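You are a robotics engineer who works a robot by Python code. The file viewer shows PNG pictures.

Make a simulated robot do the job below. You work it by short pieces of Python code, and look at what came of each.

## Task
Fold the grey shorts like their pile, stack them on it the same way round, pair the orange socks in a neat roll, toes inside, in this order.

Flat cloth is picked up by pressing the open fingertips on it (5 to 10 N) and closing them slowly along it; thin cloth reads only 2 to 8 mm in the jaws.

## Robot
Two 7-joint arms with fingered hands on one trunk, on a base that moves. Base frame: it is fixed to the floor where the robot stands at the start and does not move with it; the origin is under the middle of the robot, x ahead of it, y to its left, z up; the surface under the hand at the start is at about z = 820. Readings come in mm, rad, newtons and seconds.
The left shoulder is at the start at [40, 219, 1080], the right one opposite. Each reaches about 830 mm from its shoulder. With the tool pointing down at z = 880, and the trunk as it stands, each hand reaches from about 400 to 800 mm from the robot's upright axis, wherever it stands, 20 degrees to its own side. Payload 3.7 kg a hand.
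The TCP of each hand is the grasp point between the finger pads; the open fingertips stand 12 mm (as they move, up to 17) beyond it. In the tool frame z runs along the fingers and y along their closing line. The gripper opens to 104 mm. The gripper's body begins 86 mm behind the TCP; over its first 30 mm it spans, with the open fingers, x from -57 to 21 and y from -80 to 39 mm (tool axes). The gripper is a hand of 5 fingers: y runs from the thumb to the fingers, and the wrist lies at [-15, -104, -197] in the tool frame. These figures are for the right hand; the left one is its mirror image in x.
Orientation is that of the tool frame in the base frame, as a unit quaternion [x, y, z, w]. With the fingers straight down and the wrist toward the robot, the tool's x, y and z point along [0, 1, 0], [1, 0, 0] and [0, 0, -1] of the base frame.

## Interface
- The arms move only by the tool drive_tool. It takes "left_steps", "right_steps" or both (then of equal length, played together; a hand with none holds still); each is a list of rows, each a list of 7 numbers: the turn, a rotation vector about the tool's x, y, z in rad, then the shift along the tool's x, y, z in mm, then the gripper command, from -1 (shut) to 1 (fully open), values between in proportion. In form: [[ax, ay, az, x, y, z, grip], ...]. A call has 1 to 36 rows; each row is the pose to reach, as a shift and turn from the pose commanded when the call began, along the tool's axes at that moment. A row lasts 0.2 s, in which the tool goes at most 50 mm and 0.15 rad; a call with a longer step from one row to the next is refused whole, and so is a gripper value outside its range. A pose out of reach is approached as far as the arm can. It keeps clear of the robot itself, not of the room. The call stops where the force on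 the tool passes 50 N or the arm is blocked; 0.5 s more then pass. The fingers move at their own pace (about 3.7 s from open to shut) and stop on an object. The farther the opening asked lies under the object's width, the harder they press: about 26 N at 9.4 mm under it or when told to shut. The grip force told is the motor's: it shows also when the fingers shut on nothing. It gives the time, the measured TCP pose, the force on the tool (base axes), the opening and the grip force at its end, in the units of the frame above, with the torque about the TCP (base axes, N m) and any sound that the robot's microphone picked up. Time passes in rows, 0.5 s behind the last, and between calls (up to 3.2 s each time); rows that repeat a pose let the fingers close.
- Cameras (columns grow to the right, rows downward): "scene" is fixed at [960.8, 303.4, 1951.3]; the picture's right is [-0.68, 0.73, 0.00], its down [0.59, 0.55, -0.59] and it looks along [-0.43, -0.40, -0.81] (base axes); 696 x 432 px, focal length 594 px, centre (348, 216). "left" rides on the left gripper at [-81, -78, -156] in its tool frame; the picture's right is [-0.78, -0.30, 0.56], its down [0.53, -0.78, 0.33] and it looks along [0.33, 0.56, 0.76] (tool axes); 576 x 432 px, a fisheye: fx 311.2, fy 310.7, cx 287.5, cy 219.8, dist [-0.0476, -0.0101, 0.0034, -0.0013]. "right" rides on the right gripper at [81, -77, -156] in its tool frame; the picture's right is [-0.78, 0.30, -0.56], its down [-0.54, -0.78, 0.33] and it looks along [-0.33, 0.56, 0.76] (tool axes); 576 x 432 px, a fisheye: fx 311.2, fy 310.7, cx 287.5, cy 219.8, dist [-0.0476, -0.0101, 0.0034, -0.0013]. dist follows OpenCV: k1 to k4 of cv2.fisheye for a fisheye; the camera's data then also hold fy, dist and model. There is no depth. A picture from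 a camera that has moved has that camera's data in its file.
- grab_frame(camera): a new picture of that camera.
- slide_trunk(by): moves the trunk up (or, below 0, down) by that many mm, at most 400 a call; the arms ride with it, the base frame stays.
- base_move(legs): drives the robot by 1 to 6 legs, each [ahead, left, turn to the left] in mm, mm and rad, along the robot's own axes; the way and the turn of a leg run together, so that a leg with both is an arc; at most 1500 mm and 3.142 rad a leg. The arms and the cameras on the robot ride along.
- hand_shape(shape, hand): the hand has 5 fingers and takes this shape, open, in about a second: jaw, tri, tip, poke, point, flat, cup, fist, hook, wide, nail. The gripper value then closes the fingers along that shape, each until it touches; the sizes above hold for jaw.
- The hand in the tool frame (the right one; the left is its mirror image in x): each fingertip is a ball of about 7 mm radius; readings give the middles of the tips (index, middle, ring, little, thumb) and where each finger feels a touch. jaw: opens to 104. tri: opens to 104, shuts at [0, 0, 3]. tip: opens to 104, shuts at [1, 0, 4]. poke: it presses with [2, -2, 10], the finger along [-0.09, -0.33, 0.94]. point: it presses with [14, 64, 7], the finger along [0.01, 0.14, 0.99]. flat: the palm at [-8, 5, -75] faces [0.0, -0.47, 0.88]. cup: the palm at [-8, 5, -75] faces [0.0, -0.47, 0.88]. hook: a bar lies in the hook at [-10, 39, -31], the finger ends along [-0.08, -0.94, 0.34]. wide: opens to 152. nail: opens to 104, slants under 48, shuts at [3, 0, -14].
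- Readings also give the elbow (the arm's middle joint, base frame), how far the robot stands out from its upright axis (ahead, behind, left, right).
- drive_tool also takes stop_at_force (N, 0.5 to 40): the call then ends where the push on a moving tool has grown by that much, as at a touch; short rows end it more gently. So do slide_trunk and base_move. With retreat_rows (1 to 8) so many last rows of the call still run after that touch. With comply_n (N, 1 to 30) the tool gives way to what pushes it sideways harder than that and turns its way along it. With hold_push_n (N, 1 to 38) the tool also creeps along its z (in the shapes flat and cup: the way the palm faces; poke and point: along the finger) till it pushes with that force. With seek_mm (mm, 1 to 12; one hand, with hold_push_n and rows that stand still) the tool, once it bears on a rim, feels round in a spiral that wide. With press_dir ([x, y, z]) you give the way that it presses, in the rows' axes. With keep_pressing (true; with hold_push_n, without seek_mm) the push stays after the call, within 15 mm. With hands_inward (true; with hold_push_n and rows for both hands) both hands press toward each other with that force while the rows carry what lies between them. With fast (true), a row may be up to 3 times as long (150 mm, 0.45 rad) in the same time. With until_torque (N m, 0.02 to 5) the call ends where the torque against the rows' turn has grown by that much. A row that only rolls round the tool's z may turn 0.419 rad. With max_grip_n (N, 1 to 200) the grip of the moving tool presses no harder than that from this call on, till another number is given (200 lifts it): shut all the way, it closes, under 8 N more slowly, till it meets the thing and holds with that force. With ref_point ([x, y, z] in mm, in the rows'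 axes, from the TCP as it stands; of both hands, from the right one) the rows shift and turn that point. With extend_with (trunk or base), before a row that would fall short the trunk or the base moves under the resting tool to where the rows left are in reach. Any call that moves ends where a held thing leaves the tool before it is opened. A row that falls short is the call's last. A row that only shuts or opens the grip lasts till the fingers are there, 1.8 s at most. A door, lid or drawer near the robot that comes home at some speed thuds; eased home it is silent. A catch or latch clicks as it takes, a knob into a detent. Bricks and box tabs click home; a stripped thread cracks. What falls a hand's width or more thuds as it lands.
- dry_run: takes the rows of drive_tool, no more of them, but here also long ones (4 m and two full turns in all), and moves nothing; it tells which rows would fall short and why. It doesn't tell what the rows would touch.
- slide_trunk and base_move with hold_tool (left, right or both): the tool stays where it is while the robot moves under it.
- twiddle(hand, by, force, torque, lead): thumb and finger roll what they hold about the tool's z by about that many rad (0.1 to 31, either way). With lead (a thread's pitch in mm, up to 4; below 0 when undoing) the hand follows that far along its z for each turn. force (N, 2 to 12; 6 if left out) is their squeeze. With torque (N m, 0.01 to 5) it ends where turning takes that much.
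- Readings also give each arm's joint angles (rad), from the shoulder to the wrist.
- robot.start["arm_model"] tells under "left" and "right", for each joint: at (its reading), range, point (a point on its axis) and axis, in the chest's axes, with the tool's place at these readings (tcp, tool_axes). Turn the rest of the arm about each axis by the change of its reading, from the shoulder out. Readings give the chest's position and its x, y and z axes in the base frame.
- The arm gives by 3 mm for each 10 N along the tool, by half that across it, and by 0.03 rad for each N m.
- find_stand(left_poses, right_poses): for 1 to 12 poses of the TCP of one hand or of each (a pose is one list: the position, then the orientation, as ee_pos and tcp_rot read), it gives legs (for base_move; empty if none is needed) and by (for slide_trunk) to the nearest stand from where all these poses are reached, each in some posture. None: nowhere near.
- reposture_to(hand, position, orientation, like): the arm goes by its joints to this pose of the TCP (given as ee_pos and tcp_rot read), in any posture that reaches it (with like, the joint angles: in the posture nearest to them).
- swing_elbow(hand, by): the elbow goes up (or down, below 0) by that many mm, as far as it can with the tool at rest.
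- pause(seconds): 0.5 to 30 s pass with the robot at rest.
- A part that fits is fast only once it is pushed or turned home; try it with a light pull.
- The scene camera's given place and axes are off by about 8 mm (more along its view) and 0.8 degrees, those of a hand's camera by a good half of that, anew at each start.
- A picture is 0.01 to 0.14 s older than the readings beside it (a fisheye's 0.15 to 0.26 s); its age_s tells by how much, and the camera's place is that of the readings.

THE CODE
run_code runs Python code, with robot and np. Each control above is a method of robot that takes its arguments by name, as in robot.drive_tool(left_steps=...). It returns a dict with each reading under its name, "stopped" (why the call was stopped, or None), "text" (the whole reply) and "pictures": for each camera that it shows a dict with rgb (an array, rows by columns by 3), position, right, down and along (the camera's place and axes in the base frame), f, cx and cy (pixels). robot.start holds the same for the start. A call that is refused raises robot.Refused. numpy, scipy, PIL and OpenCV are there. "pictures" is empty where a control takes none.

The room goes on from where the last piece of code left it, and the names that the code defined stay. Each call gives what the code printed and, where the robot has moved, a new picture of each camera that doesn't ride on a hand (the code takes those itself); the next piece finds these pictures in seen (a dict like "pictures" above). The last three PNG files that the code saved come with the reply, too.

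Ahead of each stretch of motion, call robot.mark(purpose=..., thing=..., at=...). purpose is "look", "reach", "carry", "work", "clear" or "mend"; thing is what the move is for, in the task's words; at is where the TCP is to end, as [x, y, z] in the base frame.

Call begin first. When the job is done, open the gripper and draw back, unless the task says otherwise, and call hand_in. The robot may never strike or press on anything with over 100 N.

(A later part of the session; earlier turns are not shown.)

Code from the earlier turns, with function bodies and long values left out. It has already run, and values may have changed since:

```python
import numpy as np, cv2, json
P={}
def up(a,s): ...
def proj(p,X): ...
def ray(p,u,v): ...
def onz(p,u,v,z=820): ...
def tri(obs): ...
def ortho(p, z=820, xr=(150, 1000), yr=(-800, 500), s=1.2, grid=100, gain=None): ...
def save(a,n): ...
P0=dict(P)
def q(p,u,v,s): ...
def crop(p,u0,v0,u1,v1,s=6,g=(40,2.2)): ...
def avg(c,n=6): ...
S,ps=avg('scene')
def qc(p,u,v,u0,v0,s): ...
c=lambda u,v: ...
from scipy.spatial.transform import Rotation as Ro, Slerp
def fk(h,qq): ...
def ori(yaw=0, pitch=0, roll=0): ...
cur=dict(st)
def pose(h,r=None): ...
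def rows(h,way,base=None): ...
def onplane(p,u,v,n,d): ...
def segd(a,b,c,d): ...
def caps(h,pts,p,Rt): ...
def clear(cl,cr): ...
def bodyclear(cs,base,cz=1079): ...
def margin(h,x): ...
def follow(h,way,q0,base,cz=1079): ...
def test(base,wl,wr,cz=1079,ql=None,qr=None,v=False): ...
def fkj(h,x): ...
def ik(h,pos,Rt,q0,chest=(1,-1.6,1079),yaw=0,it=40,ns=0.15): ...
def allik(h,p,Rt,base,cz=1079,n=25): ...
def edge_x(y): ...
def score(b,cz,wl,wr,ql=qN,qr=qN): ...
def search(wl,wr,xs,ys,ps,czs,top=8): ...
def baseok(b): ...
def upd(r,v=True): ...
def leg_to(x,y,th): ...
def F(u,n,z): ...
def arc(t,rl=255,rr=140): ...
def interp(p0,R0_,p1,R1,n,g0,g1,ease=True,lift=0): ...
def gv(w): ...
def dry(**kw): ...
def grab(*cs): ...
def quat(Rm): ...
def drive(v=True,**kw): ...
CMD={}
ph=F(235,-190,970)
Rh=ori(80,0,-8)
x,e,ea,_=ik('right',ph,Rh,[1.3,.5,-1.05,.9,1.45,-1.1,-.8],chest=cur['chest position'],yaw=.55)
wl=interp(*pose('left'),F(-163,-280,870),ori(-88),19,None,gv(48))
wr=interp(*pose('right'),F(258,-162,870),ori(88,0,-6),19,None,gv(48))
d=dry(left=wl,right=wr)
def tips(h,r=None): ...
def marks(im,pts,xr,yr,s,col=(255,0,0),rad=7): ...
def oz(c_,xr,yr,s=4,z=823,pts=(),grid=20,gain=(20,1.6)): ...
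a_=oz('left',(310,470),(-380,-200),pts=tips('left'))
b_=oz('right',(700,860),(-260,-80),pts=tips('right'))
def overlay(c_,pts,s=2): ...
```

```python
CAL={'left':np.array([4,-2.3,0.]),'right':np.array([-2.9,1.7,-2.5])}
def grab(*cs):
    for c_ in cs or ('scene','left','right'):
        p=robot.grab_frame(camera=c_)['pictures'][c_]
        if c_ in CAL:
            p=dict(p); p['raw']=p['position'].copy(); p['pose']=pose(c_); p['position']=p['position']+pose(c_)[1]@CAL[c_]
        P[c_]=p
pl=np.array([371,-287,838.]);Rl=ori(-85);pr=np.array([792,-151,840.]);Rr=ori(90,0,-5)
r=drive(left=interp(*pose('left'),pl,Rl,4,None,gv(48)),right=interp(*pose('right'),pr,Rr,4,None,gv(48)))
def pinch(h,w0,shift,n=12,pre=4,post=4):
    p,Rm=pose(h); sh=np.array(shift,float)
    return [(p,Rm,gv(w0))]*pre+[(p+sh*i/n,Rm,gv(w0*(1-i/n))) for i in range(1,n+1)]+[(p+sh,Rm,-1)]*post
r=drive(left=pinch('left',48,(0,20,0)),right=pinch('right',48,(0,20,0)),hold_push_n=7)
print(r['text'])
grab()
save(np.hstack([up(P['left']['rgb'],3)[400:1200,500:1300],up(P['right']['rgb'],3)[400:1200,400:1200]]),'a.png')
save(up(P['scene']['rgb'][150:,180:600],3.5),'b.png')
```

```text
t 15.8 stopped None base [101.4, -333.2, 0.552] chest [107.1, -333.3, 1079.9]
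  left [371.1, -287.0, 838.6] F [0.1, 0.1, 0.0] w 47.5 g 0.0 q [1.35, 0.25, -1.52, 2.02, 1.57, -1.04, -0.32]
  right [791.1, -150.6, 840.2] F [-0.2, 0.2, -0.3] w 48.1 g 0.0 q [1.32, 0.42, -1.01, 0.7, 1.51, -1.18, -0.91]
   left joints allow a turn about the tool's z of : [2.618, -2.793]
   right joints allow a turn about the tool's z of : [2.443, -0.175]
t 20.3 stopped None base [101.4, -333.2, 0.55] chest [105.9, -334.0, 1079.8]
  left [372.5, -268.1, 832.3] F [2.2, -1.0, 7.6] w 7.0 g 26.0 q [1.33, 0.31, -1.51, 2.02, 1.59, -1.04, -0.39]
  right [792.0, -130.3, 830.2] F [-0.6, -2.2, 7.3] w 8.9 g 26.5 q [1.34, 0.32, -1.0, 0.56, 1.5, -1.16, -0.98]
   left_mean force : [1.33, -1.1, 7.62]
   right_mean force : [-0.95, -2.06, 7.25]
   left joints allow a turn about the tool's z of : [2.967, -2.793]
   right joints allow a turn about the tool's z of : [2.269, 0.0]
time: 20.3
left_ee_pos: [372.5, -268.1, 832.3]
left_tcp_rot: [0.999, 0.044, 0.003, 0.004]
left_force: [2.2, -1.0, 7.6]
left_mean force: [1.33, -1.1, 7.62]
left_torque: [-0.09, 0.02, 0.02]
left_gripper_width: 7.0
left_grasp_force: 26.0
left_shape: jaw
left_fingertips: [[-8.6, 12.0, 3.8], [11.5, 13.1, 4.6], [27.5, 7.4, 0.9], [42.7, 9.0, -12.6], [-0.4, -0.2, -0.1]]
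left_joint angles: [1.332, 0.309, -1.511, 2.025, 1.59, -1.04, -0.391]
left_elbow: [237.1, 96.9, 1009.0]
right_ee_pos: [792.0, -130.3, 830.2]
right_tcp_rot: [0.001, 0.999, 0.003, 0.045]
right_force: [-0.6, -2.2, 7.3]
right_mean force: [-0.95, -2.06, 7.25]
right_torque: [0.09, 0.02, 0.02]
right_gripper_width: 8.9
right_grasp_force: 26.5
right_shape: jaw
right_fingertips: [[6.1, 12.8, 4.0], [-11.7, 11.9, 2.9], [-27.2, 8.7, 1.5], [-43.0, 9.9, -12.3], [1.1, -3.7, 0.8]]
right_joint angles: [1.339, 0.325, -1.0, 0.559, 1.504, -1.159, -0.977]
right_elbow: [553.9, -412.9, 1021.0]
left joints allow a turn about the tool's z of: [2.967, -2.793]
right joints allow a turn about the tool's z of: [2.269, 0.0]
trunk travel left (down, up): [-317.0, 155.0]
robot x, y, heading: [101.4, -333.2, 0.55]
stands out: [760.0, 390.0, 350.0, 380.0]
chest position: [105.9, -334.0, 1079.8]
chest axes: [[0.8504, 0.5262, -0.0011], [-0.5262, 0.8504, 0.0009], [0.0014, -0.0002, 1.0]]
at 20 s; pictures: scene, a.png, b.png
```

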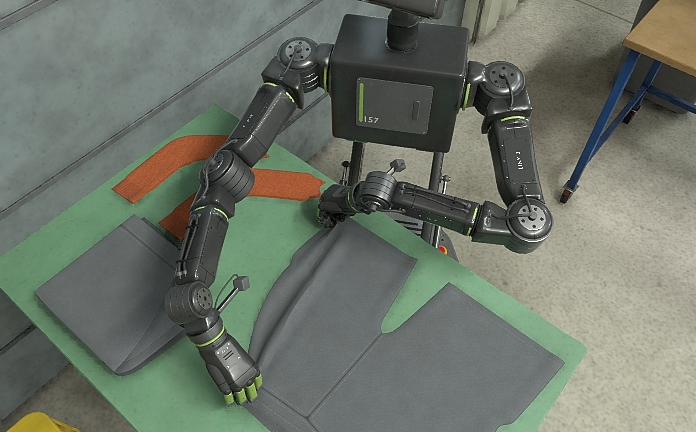

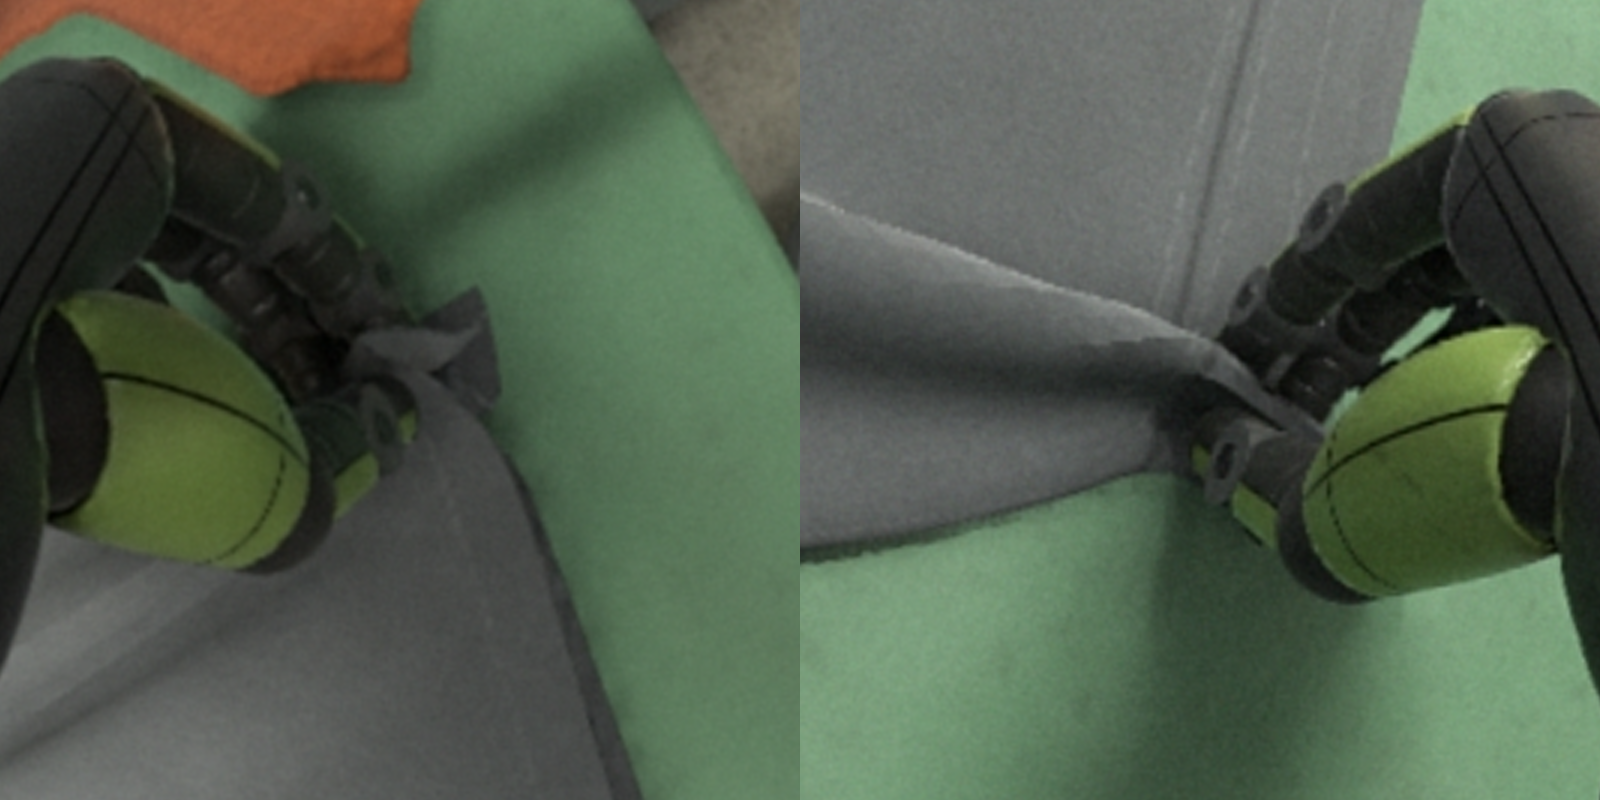

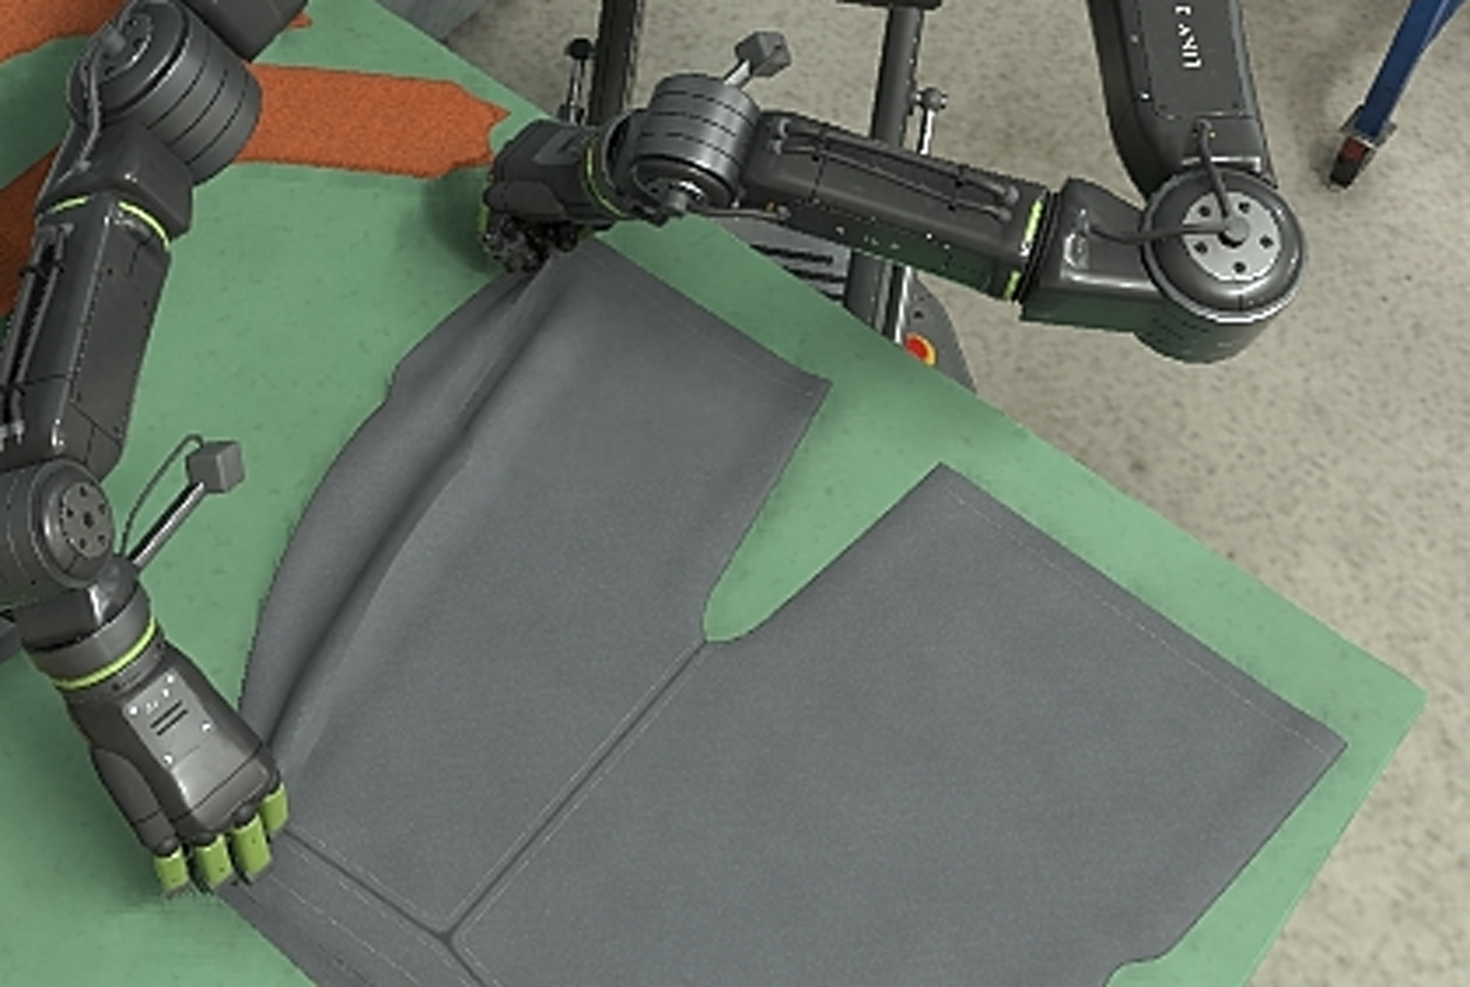

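```python
Sn=P['scene']
def sb(u,v): return onz(*qc(Sn,u,v,180,150,3.5),z=823)[:2]
def s0(u,v): return onz(*q(S,u,v,2.5),z=823)[:2]
for n_,a_,b_ in (('crotch',(707,642),(962,840)),('seam',(448,938),(781,1050)),('hemLin',(940,463),(1127,710)),('hemLout',(1346,744),(1420,907))):
    print(n_,sb(*a_).round(1),(sb(*a_)-s0(*b_)).round(1))
print('hemRin',sb(830,382))
```

```text
crotch [527.5  -4.6] [-0.4 -8.1]
seam [753.    6.5] [ 3.  -8.9]
hemLin [337.6  22.5] [-0.2 -6.3]
hemLout [327.1 303.7] [ 4.2 -5.4]
hemRin [337.98603771 -65.13168756]
at 20 s; pictures: none, as the robot has not moved
```

```python
O=np.array([526,-13.5]);ang=np.radians(1.7);U=np.array([np.cos(ang),np.sin(ang)]);N=np.array([-np.sin(ang),np.cos(ang)])
def UN(p): d=np.array(p[:2])-O; return np.array([d@U,d@N])
ul,nl=UN(pose('left')[0]);ur,nr=UN(pose('right')[0]);print(ul,nl,ur,nr)
def sm(t): return 0.5*t+0.5*(3*t*t-2*t**3)
wl=[];wr=[];n=12
for i in range(1,n+1):
    s=sm(i/n)
    a=np.radians(55)*s; rl=-nl-6*min(1,3*s); wl.append((F(ul,-rl*np.cos(a),832+rl*np.sin(a)),ori(-85-3*s,12*s),-1))
    a=np.radians(38)*s; rr=-nr-3*min(1,3*s); wr.append((F(ur,-rr*np.cos(a),831+rr*np.sin(a)),ori(90-2*s,0,-5-15*s),-1))
print(wl[-1][0],wr[-1][0],np.linalg.norm(wl[-1][0]-wr[-1][0]),np.linalg.norm(pose('left')[0]-pose('right')[0]))
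qL=np.array(cur['left_joint angles']);qR=np.array(cur['right_joint angles'])
test((101,-333,.55),wl[3::4],wr[3::4],v=True)
test((101,-140,.55),[(F(ul,200,970),ori(-88,20)),(F(ul,250,845),ori(-88,30))],[(F(ur,110,880),ori(88,-10,-25)),(F(ur,122,845),ori(88,-20,-28))],v=True)
d=dry(left=wl,right=wr)
```

```text
-160.98546427239464 -249.93417191933068 262.4179054826152 -124.63981258858352
[ 369.23614122 -158.12914499 1031.8191756 ] [ 791.14601764 -101.52633781  905.88894648] 443.9259445125362 441.558036955506
Traceback (most recent call last):
  File "code19", line 13, in <module>
    test((101,-333,.55),wl[3::4],wr[3::4],v=True)
    ~~~~^^^^^^^^^^^^^^^^^^^^^^^^^^^^^^^^^^^^^^^^^
  File "code7", line 29, in test
    A=follow('left',wl,qL if ql is None else ql,base,cz);B=follow('right',wr,qR if qr is None else qr,base,cz)
  File "code7", line 23, in follow
    for p,Rt in way:
        ^^^^
ValueError: too many values to unpack (expected 2)
at 20 s; pictures: none, as the robot has not moved
```

```python
def follow(h,way,q0,base,cz=1079):
    out=[];x=np.array(q0)
    for w in way:
        p,Rt=w[:2]
        x,e,ea,pts=ik(h,p,Rt,x,chest=(base[0]+5,base[1],cz),yaw=base[2])
        out.append((x,e,ea,pts,caps(h,pts,np.array(p,float),Rt)))
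    return out
np.set_printoptions(suppress=True,linewidth=200)
wl=[];wr=[];n=12
for i in range(1,n+1):
    s=sm(i/n)
    a=np.radians(55)*s; rl=-nl-6*min(1,3*s); wl.append((F(ul+2*s,-rl*np.cos(a),832+rl*np.sin(a)),ori(-85-3*s,12*s),-1))
    a=np.radians(38)*s; rr=-nr-3*min(1,3*s); wr.append((F(ur-3*s,-rr*np.cos(a),831+rr*np.sin(a)),ori(90-2*s,0,-5-15*s),-1))
test((101,-333,.55),wl[3::4],wr[3::4],v=True)
test((101,-140,.55),[(F(ul,200,970),ori(-88,20)),(F(ul,250,845),ori(-88,30))],[(F(ur,110,880),ori(88,-10,-25)),(F(ur,122,845),ori(88,-20,-28))],v=True)
d=dry(left=wl,right=wr)
def show(extra=None):
    grab()
    save(np.hstack([up(P['left']['rgb'],1.6),up(P['right']['rgb'],1.6)]),'a.png')
    save(up(P['scene']['rgb'],2.4),'b.png')
if not any('fall short' in k for k in d):
    robot.mark(purpose='work',thing='grey shorts',at=F(ul,250,845).tolist())
    r=drive(left=wl,right=wr); show()
```

```text
[  0.     0.     0.48   0.68 102.53 121.34] [ 1.42  0.36 -1.38  2.03  1.79 -1.11 -0.44] [ 1.35  0.37 -1.03  0.72  1.45 -1.13 -0.87] [ 232.  112. 1037.] [ 558. -428. 1024.]
[  0.     0.     0.54   0.81 144.52 139.72] [ 1.49  0.47 -1.19  1.98  2.06 -1.24 -0.57] [ 1.37  0.41 -1.08  0.88  1.36 -1.1  -0.73] [ 205.  137. 1064.] [ 562. -439. 1032.]
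[  0.     0.     0.63   0.81 189.72 173.8 ] [ 1.51  0.57 -1.08  1.87  2.23 -1.37 -0.69] [ 1.4   0.41 -1.11  0.95  1.28 -1.07 -0.66] [ 179.  153. 1073.] [ 562. -437. 1039.]
[  0.     0.     0.45   0.7  223.74 246.66] [ 1.34  0.86 -1.12  1.64  2.4  -1.56 -1.21] [ 1.44  0.3  -1.23  0.85  1.18 -1.1  -0.64] [  88.  377. 1038.] [ 554. -208. 1046.]
[  0.     0.     0.37   0.51 245.65 229.07] [ 1.09  0.85 -1.16  1.33  2.42 -1.64 -1.64] [ 1.45  0.11 -1.31  0.59  1.12 -1.11 -0.73] [ 78. 366. 982.] [ 531. -154. 1047.]
every row is in reach
t 23.8 stopped None base [101.4, -333.2, 0.552] chest [107.3, -332.4, 1080.5]
  left [370.1, -158.0, 1028.6] F [0.6, 0.0, -0.9] w 5.1 g 26.4 q [1.49, 0.56, -1.05, 1.89, 2.21, -1.39, -0.67]
  right [789.0, -101.9, 901.6] F [-0.8, -0.3, -0.9] w 6.2 g 25.6 q [1.39, 0.41, -1.08, 0.96, 1.27, -1.09, -0.66]
   left joints allow a turn about the tool's z of : [2.443, -4.189]
   right joints allow a turn about the tool's z of : [2.269, -0.349]
at 24 s; pictures: scene, a.png, b.png
```

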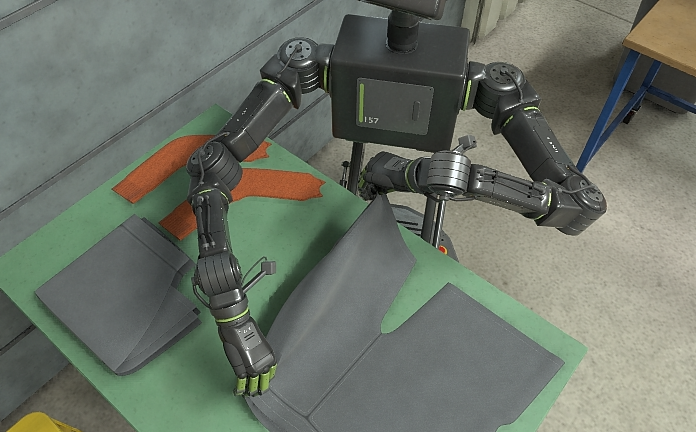

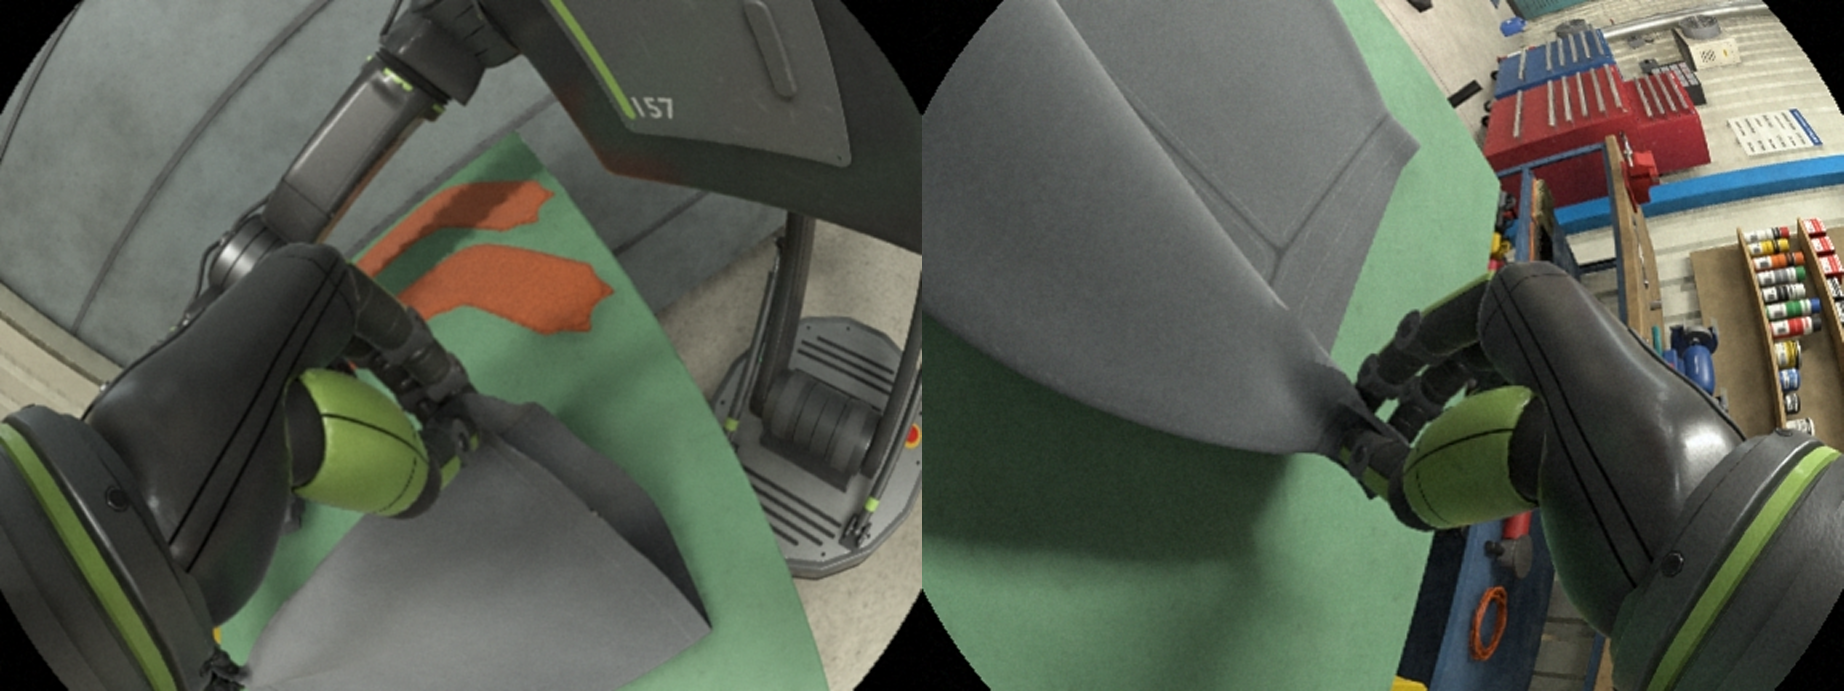

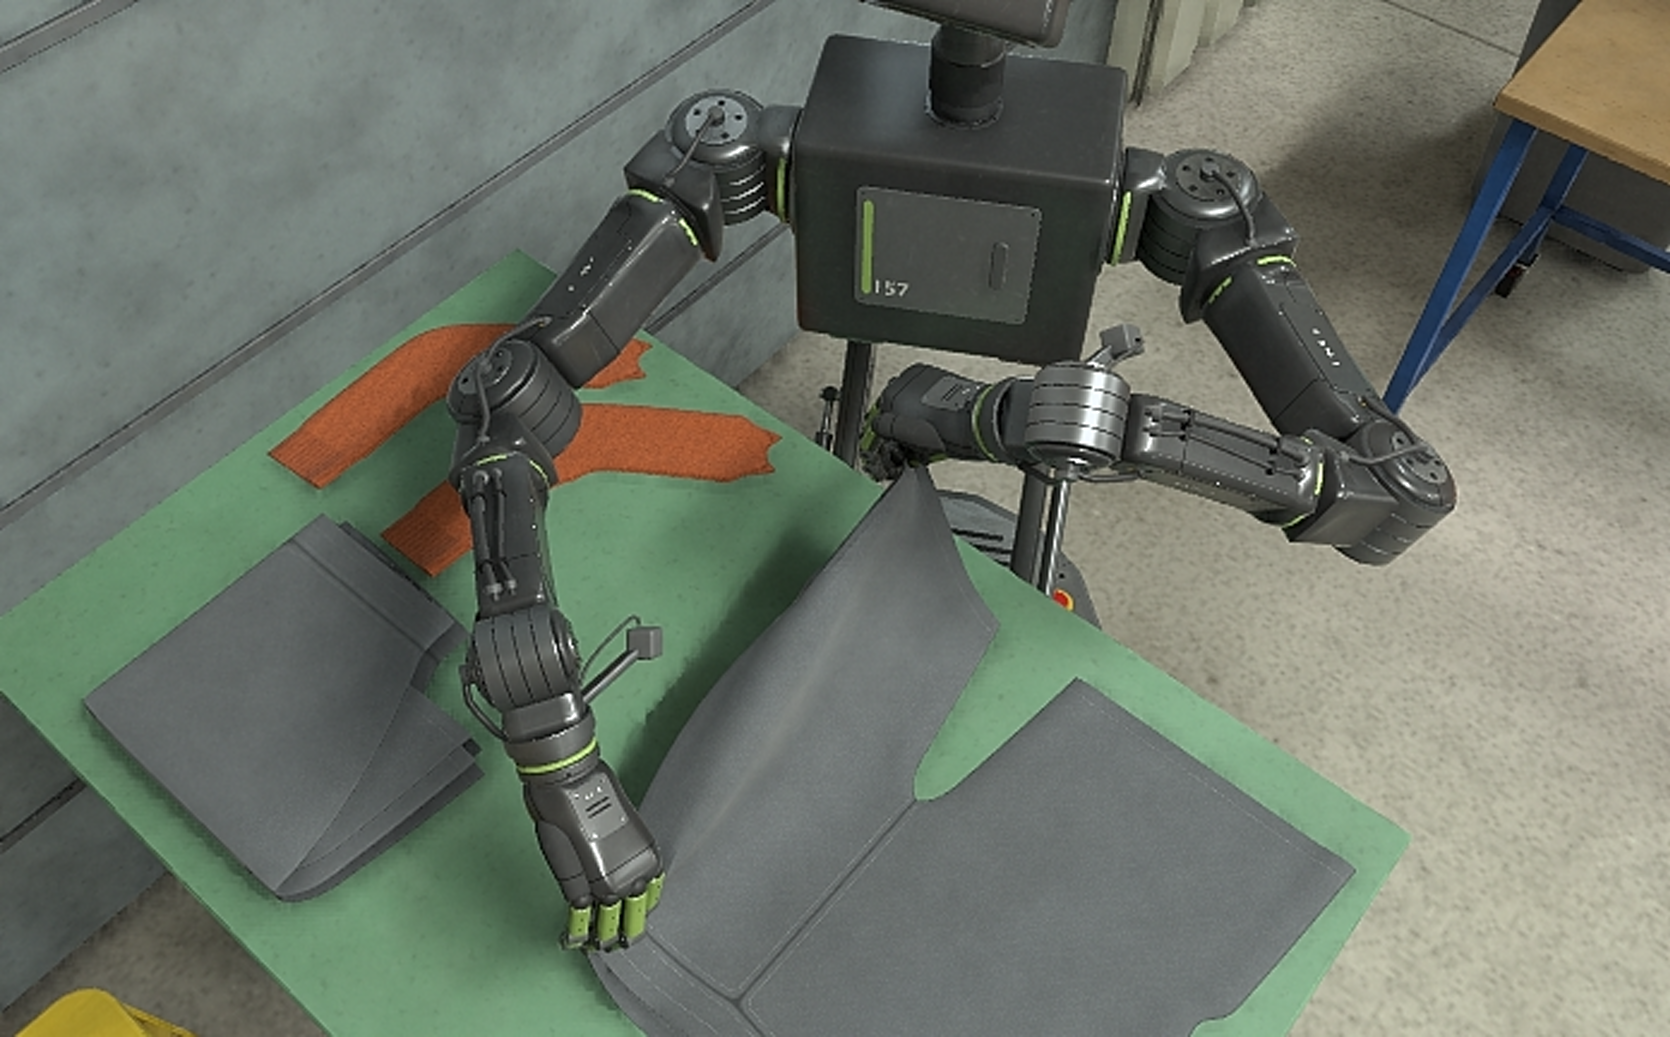

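```python
bx,by,bt=cur['robot x, y, heading']
r=upd(robot.base_move(legs=[leg_to(bx+200*N[0],by+200*N[1],bt)]))
show()
print(UN(pose('left')[0]),UN(pose('right')[0]))
```

```text
t 26.6 stopped None base [97.8, -131.0, 0.553] chest [98.8, -131.6, 1080.6]
  left [361.7, 43.3, 1028.4] F [1.0, -0.5, -0.8] w 5.1 g 25.8 q [1.49, 0.56, -1.05, 1.89, 2.21, -1.39, -0.67]
  right [780.1, 99.9, 901.3] F [-1.2, -0.5, -0.5] w 6.2 g 25.9 q [1.39, 0.41, -1.08, 0.96, 1.27, -1.09, -0.66]
[-162.54264235   61.64916396] [257.35231254 105.81189552]
at 27 s; pictures: scene, a.png, b.png
```

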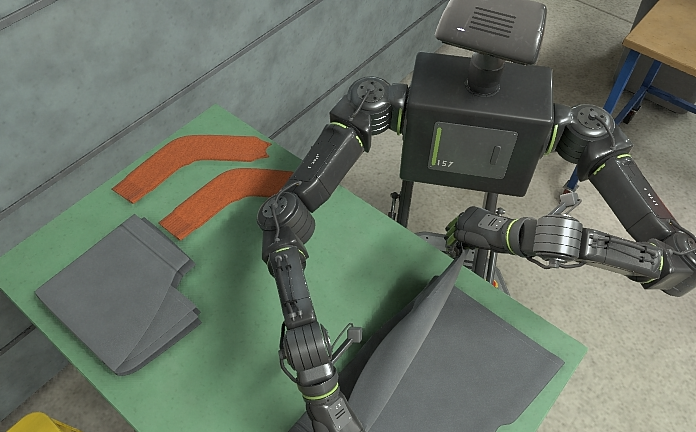

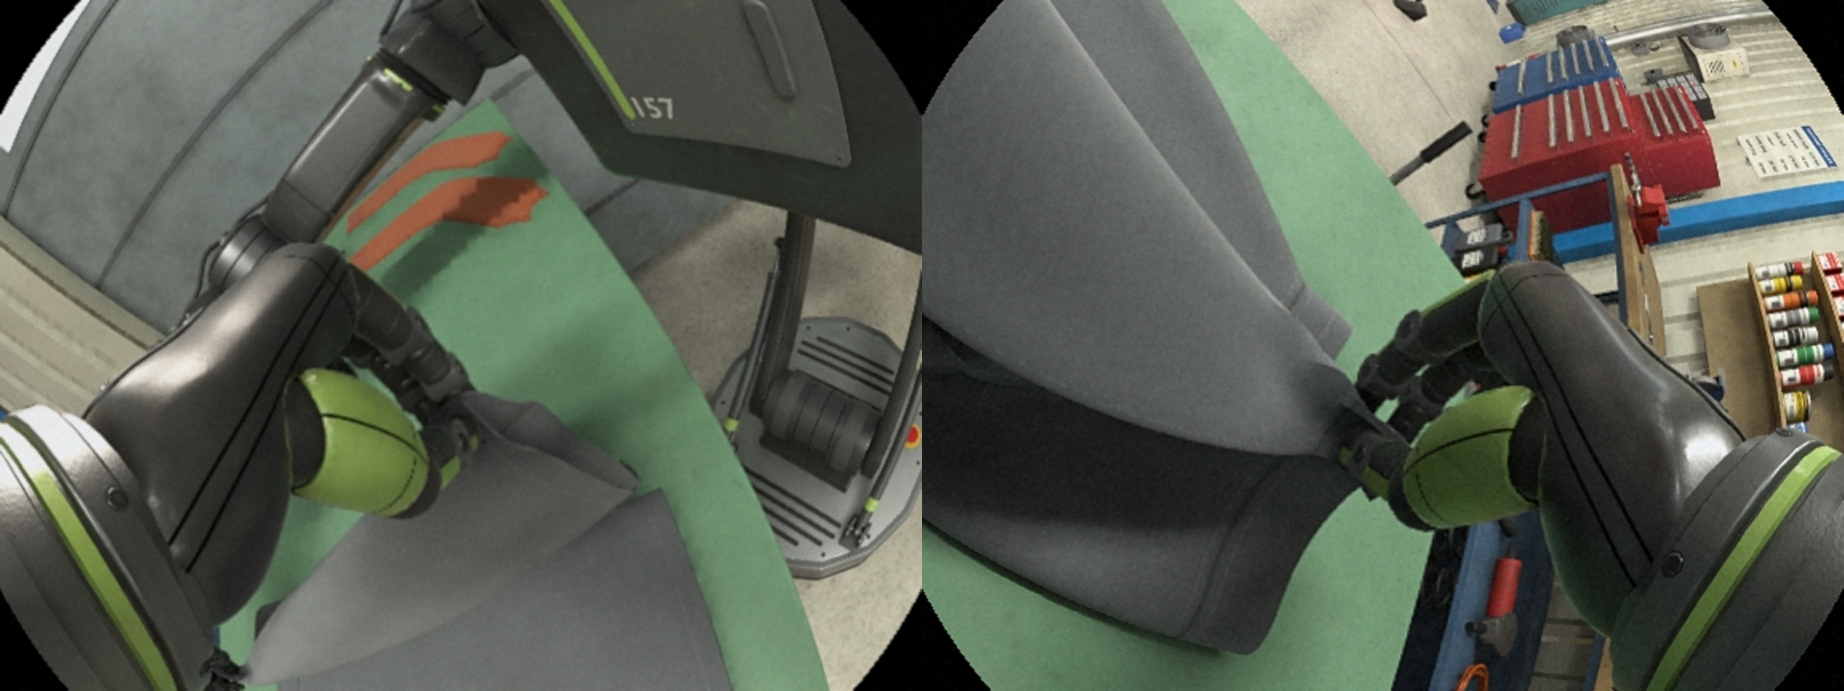

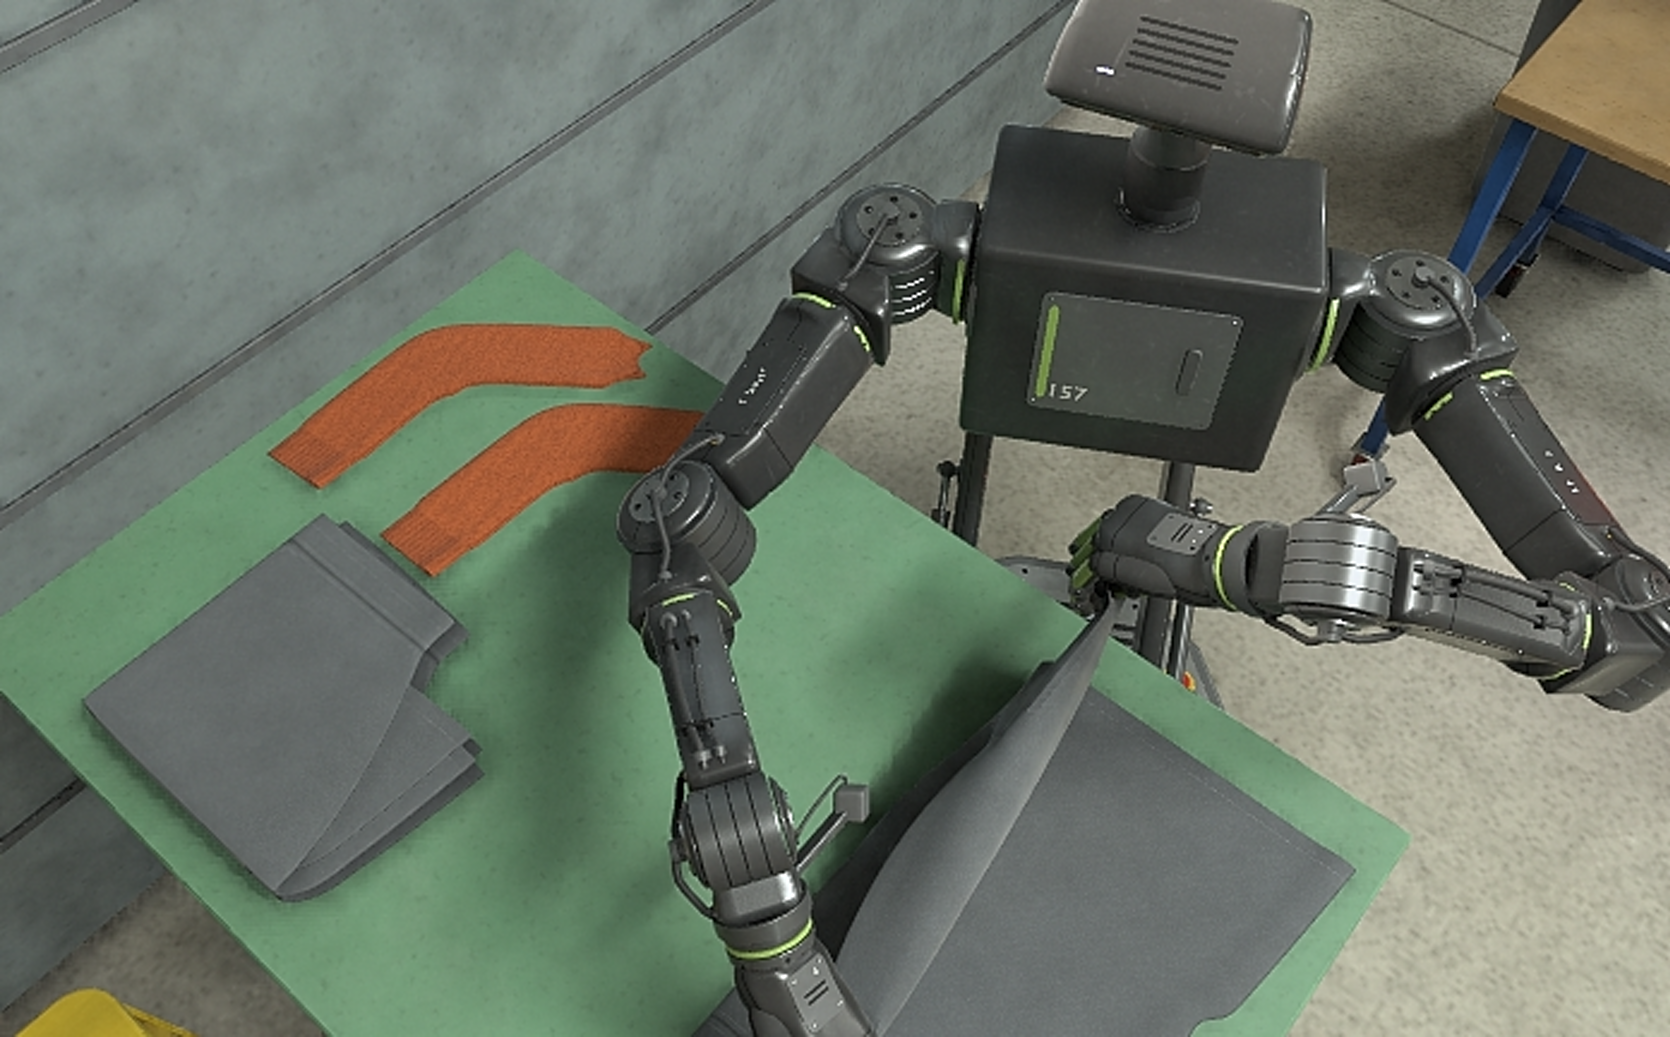

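```python
from scipy.interpolate import CubicSpline, PchipInterpolator
def spline(keys,n,ts=None,g=-1,ease=True):
    # keys: list of (pos,R[,grip])
    ps=np.array([k[0] for k in keys],float)
    if ts is None:
        d=np.r_[0,np.cumsum(np.maximum(np.linalg.norm(np.diff(ps,axis=0),axis=1),1e-3))]; ts=d/d[-1]
    cs=PchipInterpolator(ts,ps) ; sl=Slerp(ts,Ro.from_matrix([k[1] for k in keys]))
    gs=[k[2] if len(k)>2 else g for k in keys]
    out=[]
    for i in range(1,n+1):
        s=min(1,sm(i/n) if ease else i/n); out.append((cs(s),sl(s).as_matrix(),float(np.interp(s,ts,gs))))
    return out
ts=[0,.4,.75,1]
wl=spline([pose('left'),(F(-159,160,1005),ori(-88,25)),(F(-160,228,925),ori(-88,35)),(F(-161,252,850),ori(-88,40))],14,ts)
wr=spline([pose('right'),(F(258,112,895),ori(88,-10,-25)),(F(260,120,873),ori(88,-18,-28)),(F(262,126,848),ori(88,-22,-28))],14,ts)
print([round(np.linalg.norm(a[0]-b[0])) for a,b in zip(wl,wr)])
qL=np.array(cur['left_joint angles']);qR=np.array(cur['right_joint angles'])
test(cur['robot x, y, heading'],wl[4::3],wr[4::3],v=True)
d=dry(left=wl,right=wr)
if not any('fall short' in k for k in d):
    r=drive(left=wl,right=wr); show()
```

```text
[439, 438, 436, 435, 434, 434, 434, 435, 436, 437, 438, 439, 440, 441]
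[  0.     0.     0.51   0.75 201.76 231.85] [ 1.3   0.73 -0.94  1.75  2.35 -1.49 -0.96] [ 1.43  0.35 -1.17  0.92  1.17 -1.14 -0.63] [ 120.  374. 1025.] [ 555. -213. 1045.]
[  0.     0.     0.41   0.67 212.9  244.18] [ 1.14  0.8  -0.91  1.58  2.43 -1.6  -1.22] [ 1.45  0.27 -1.22  0.83  1.12 -1.17 -0.66] [ 91. 376. 994.] [ 548. -189. 1051.]
[  0.     0.     0.32   0.58 230.29 235.3 ] [ 1.02  0.8  -0.93  1.39  2.46 -1.69 -1.47] [ 1.46  0.17 -1.27  0.69  1.1  -1.17 -0.71] [ 80. 369. 967.] [ 537. -161. 1050.]
[  0.     0.     0.27   0.5  244.1  227.64] [ 0.96  0.77 -0.99  1.23  2.46 -1.74 -1.64] [ 1.45  0.09 -1.29  0.54  1.1  -1.15 -0.77] [ 83. 361. 950.] [ 525. -139. 1049.]
every row is in reach
t 31.0 stopped None base [97.7, -131.1, 0.553] chest [98.0, -130.3, 1080.3]
  left [357.9, 233.2, 850.7] F [0.7, -0.4, 0.2] w 5.1 g 26.1 q [0.94, 0.74, -0.94, 1.22, 2.42, -1.76, -1.62]
  right [784.1, 121.3, 848.9] F [-1.1, 0.2, -0.4] w 3.5 g 26.2 q [1.46, 0.07, -1.26, 0.5, 1.08, -1.14, -0.79]
   left joints allow a turn about the tool's z of : [1.222, -4.887]
   right joints allow a turn about the tool's z of : [1.745, 0.0]
at 31 s; pictures: scene, a.png, b.png
```

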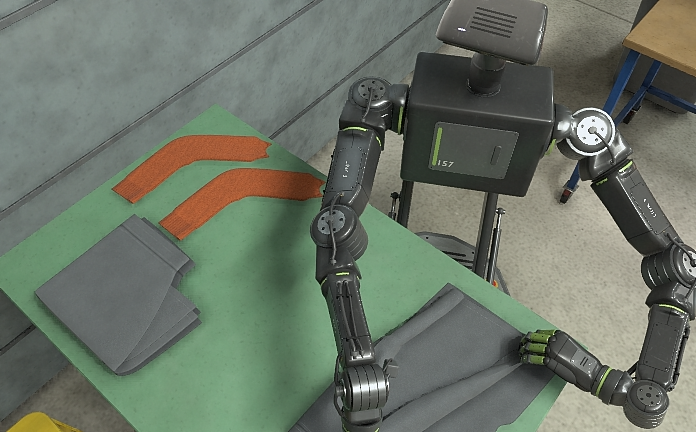

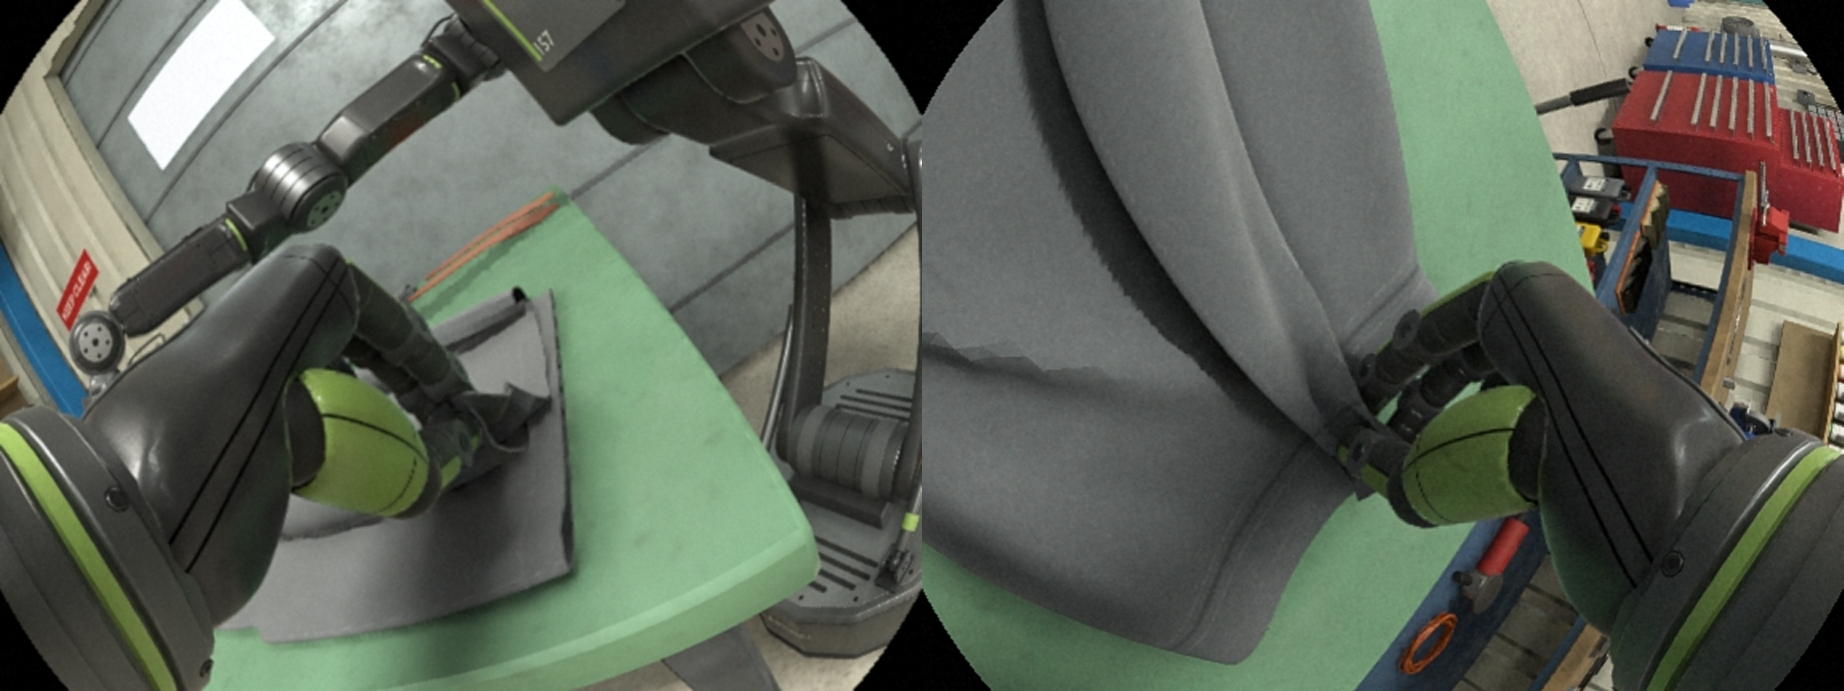

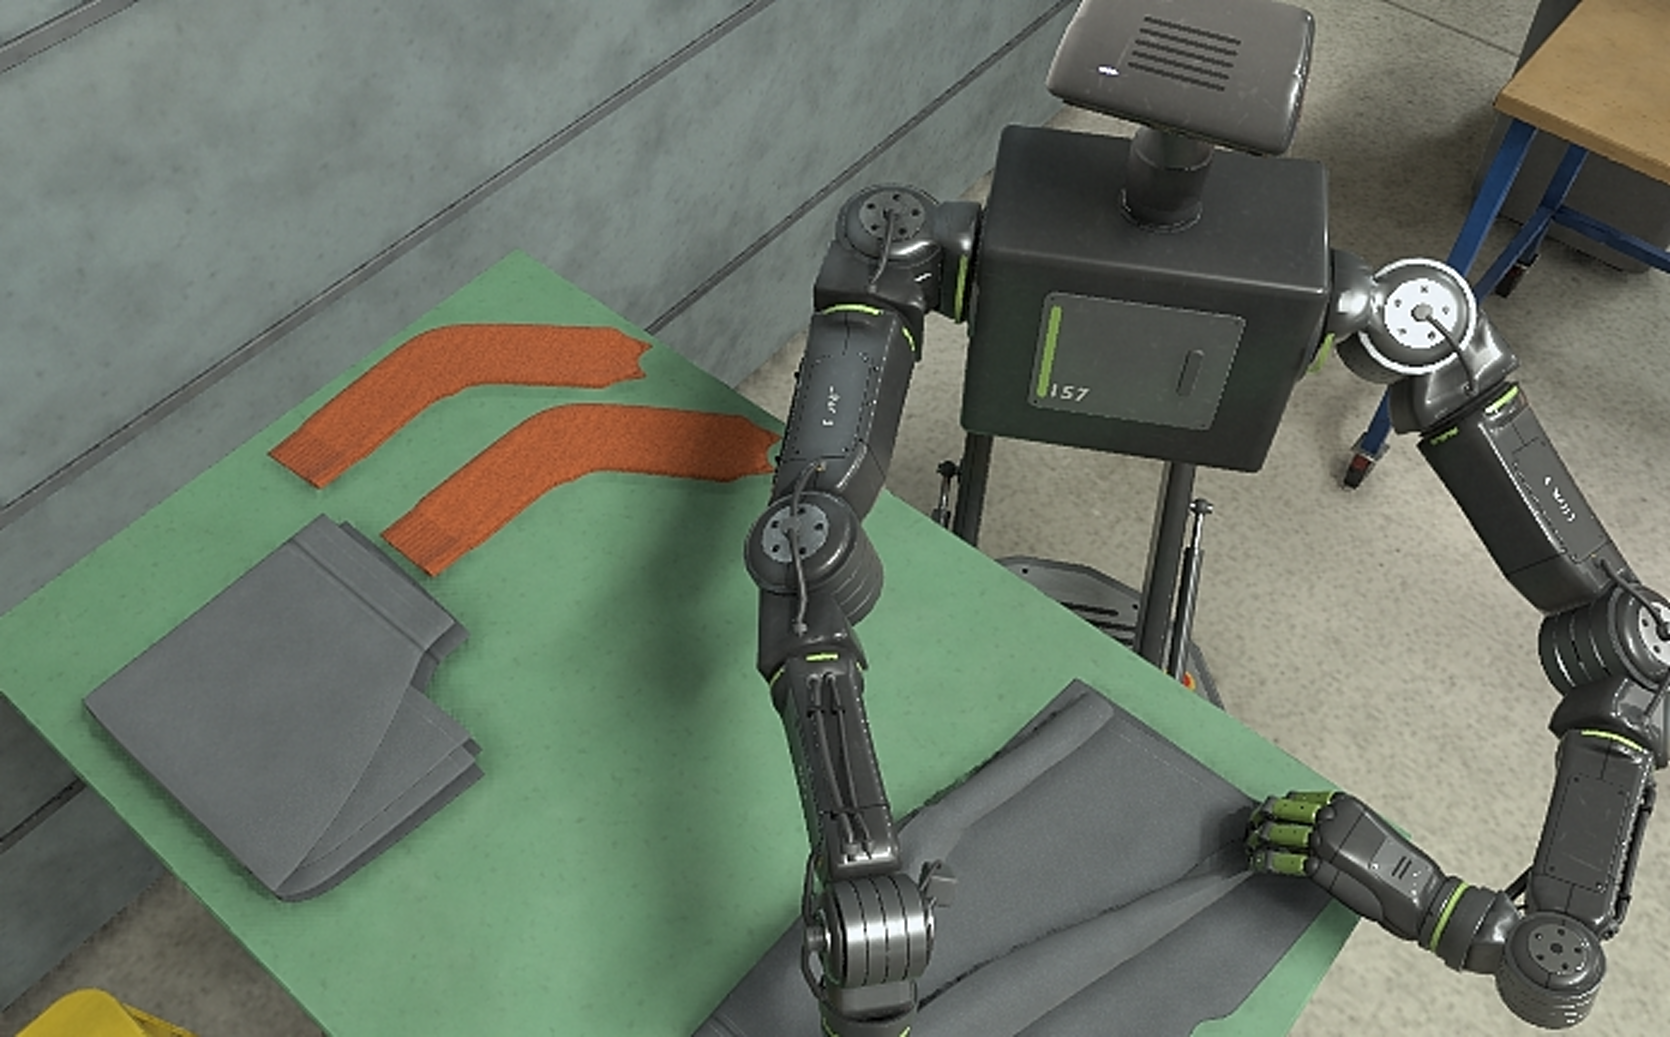

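```python
save(crop(P['scene'],280,260,600,432,5,g=(30,2.0)),'a.png')
save(crop(P['left'],220,140,400,340,6,g=(10,1.8)),'b.png')
save(oz('right',(450,900),(-80,340),s=2.5,z=830,grid=50,pts=tips('right')),'c.png')
```

```text
at 31 s; pictures: a.png, b.png, c.png
```

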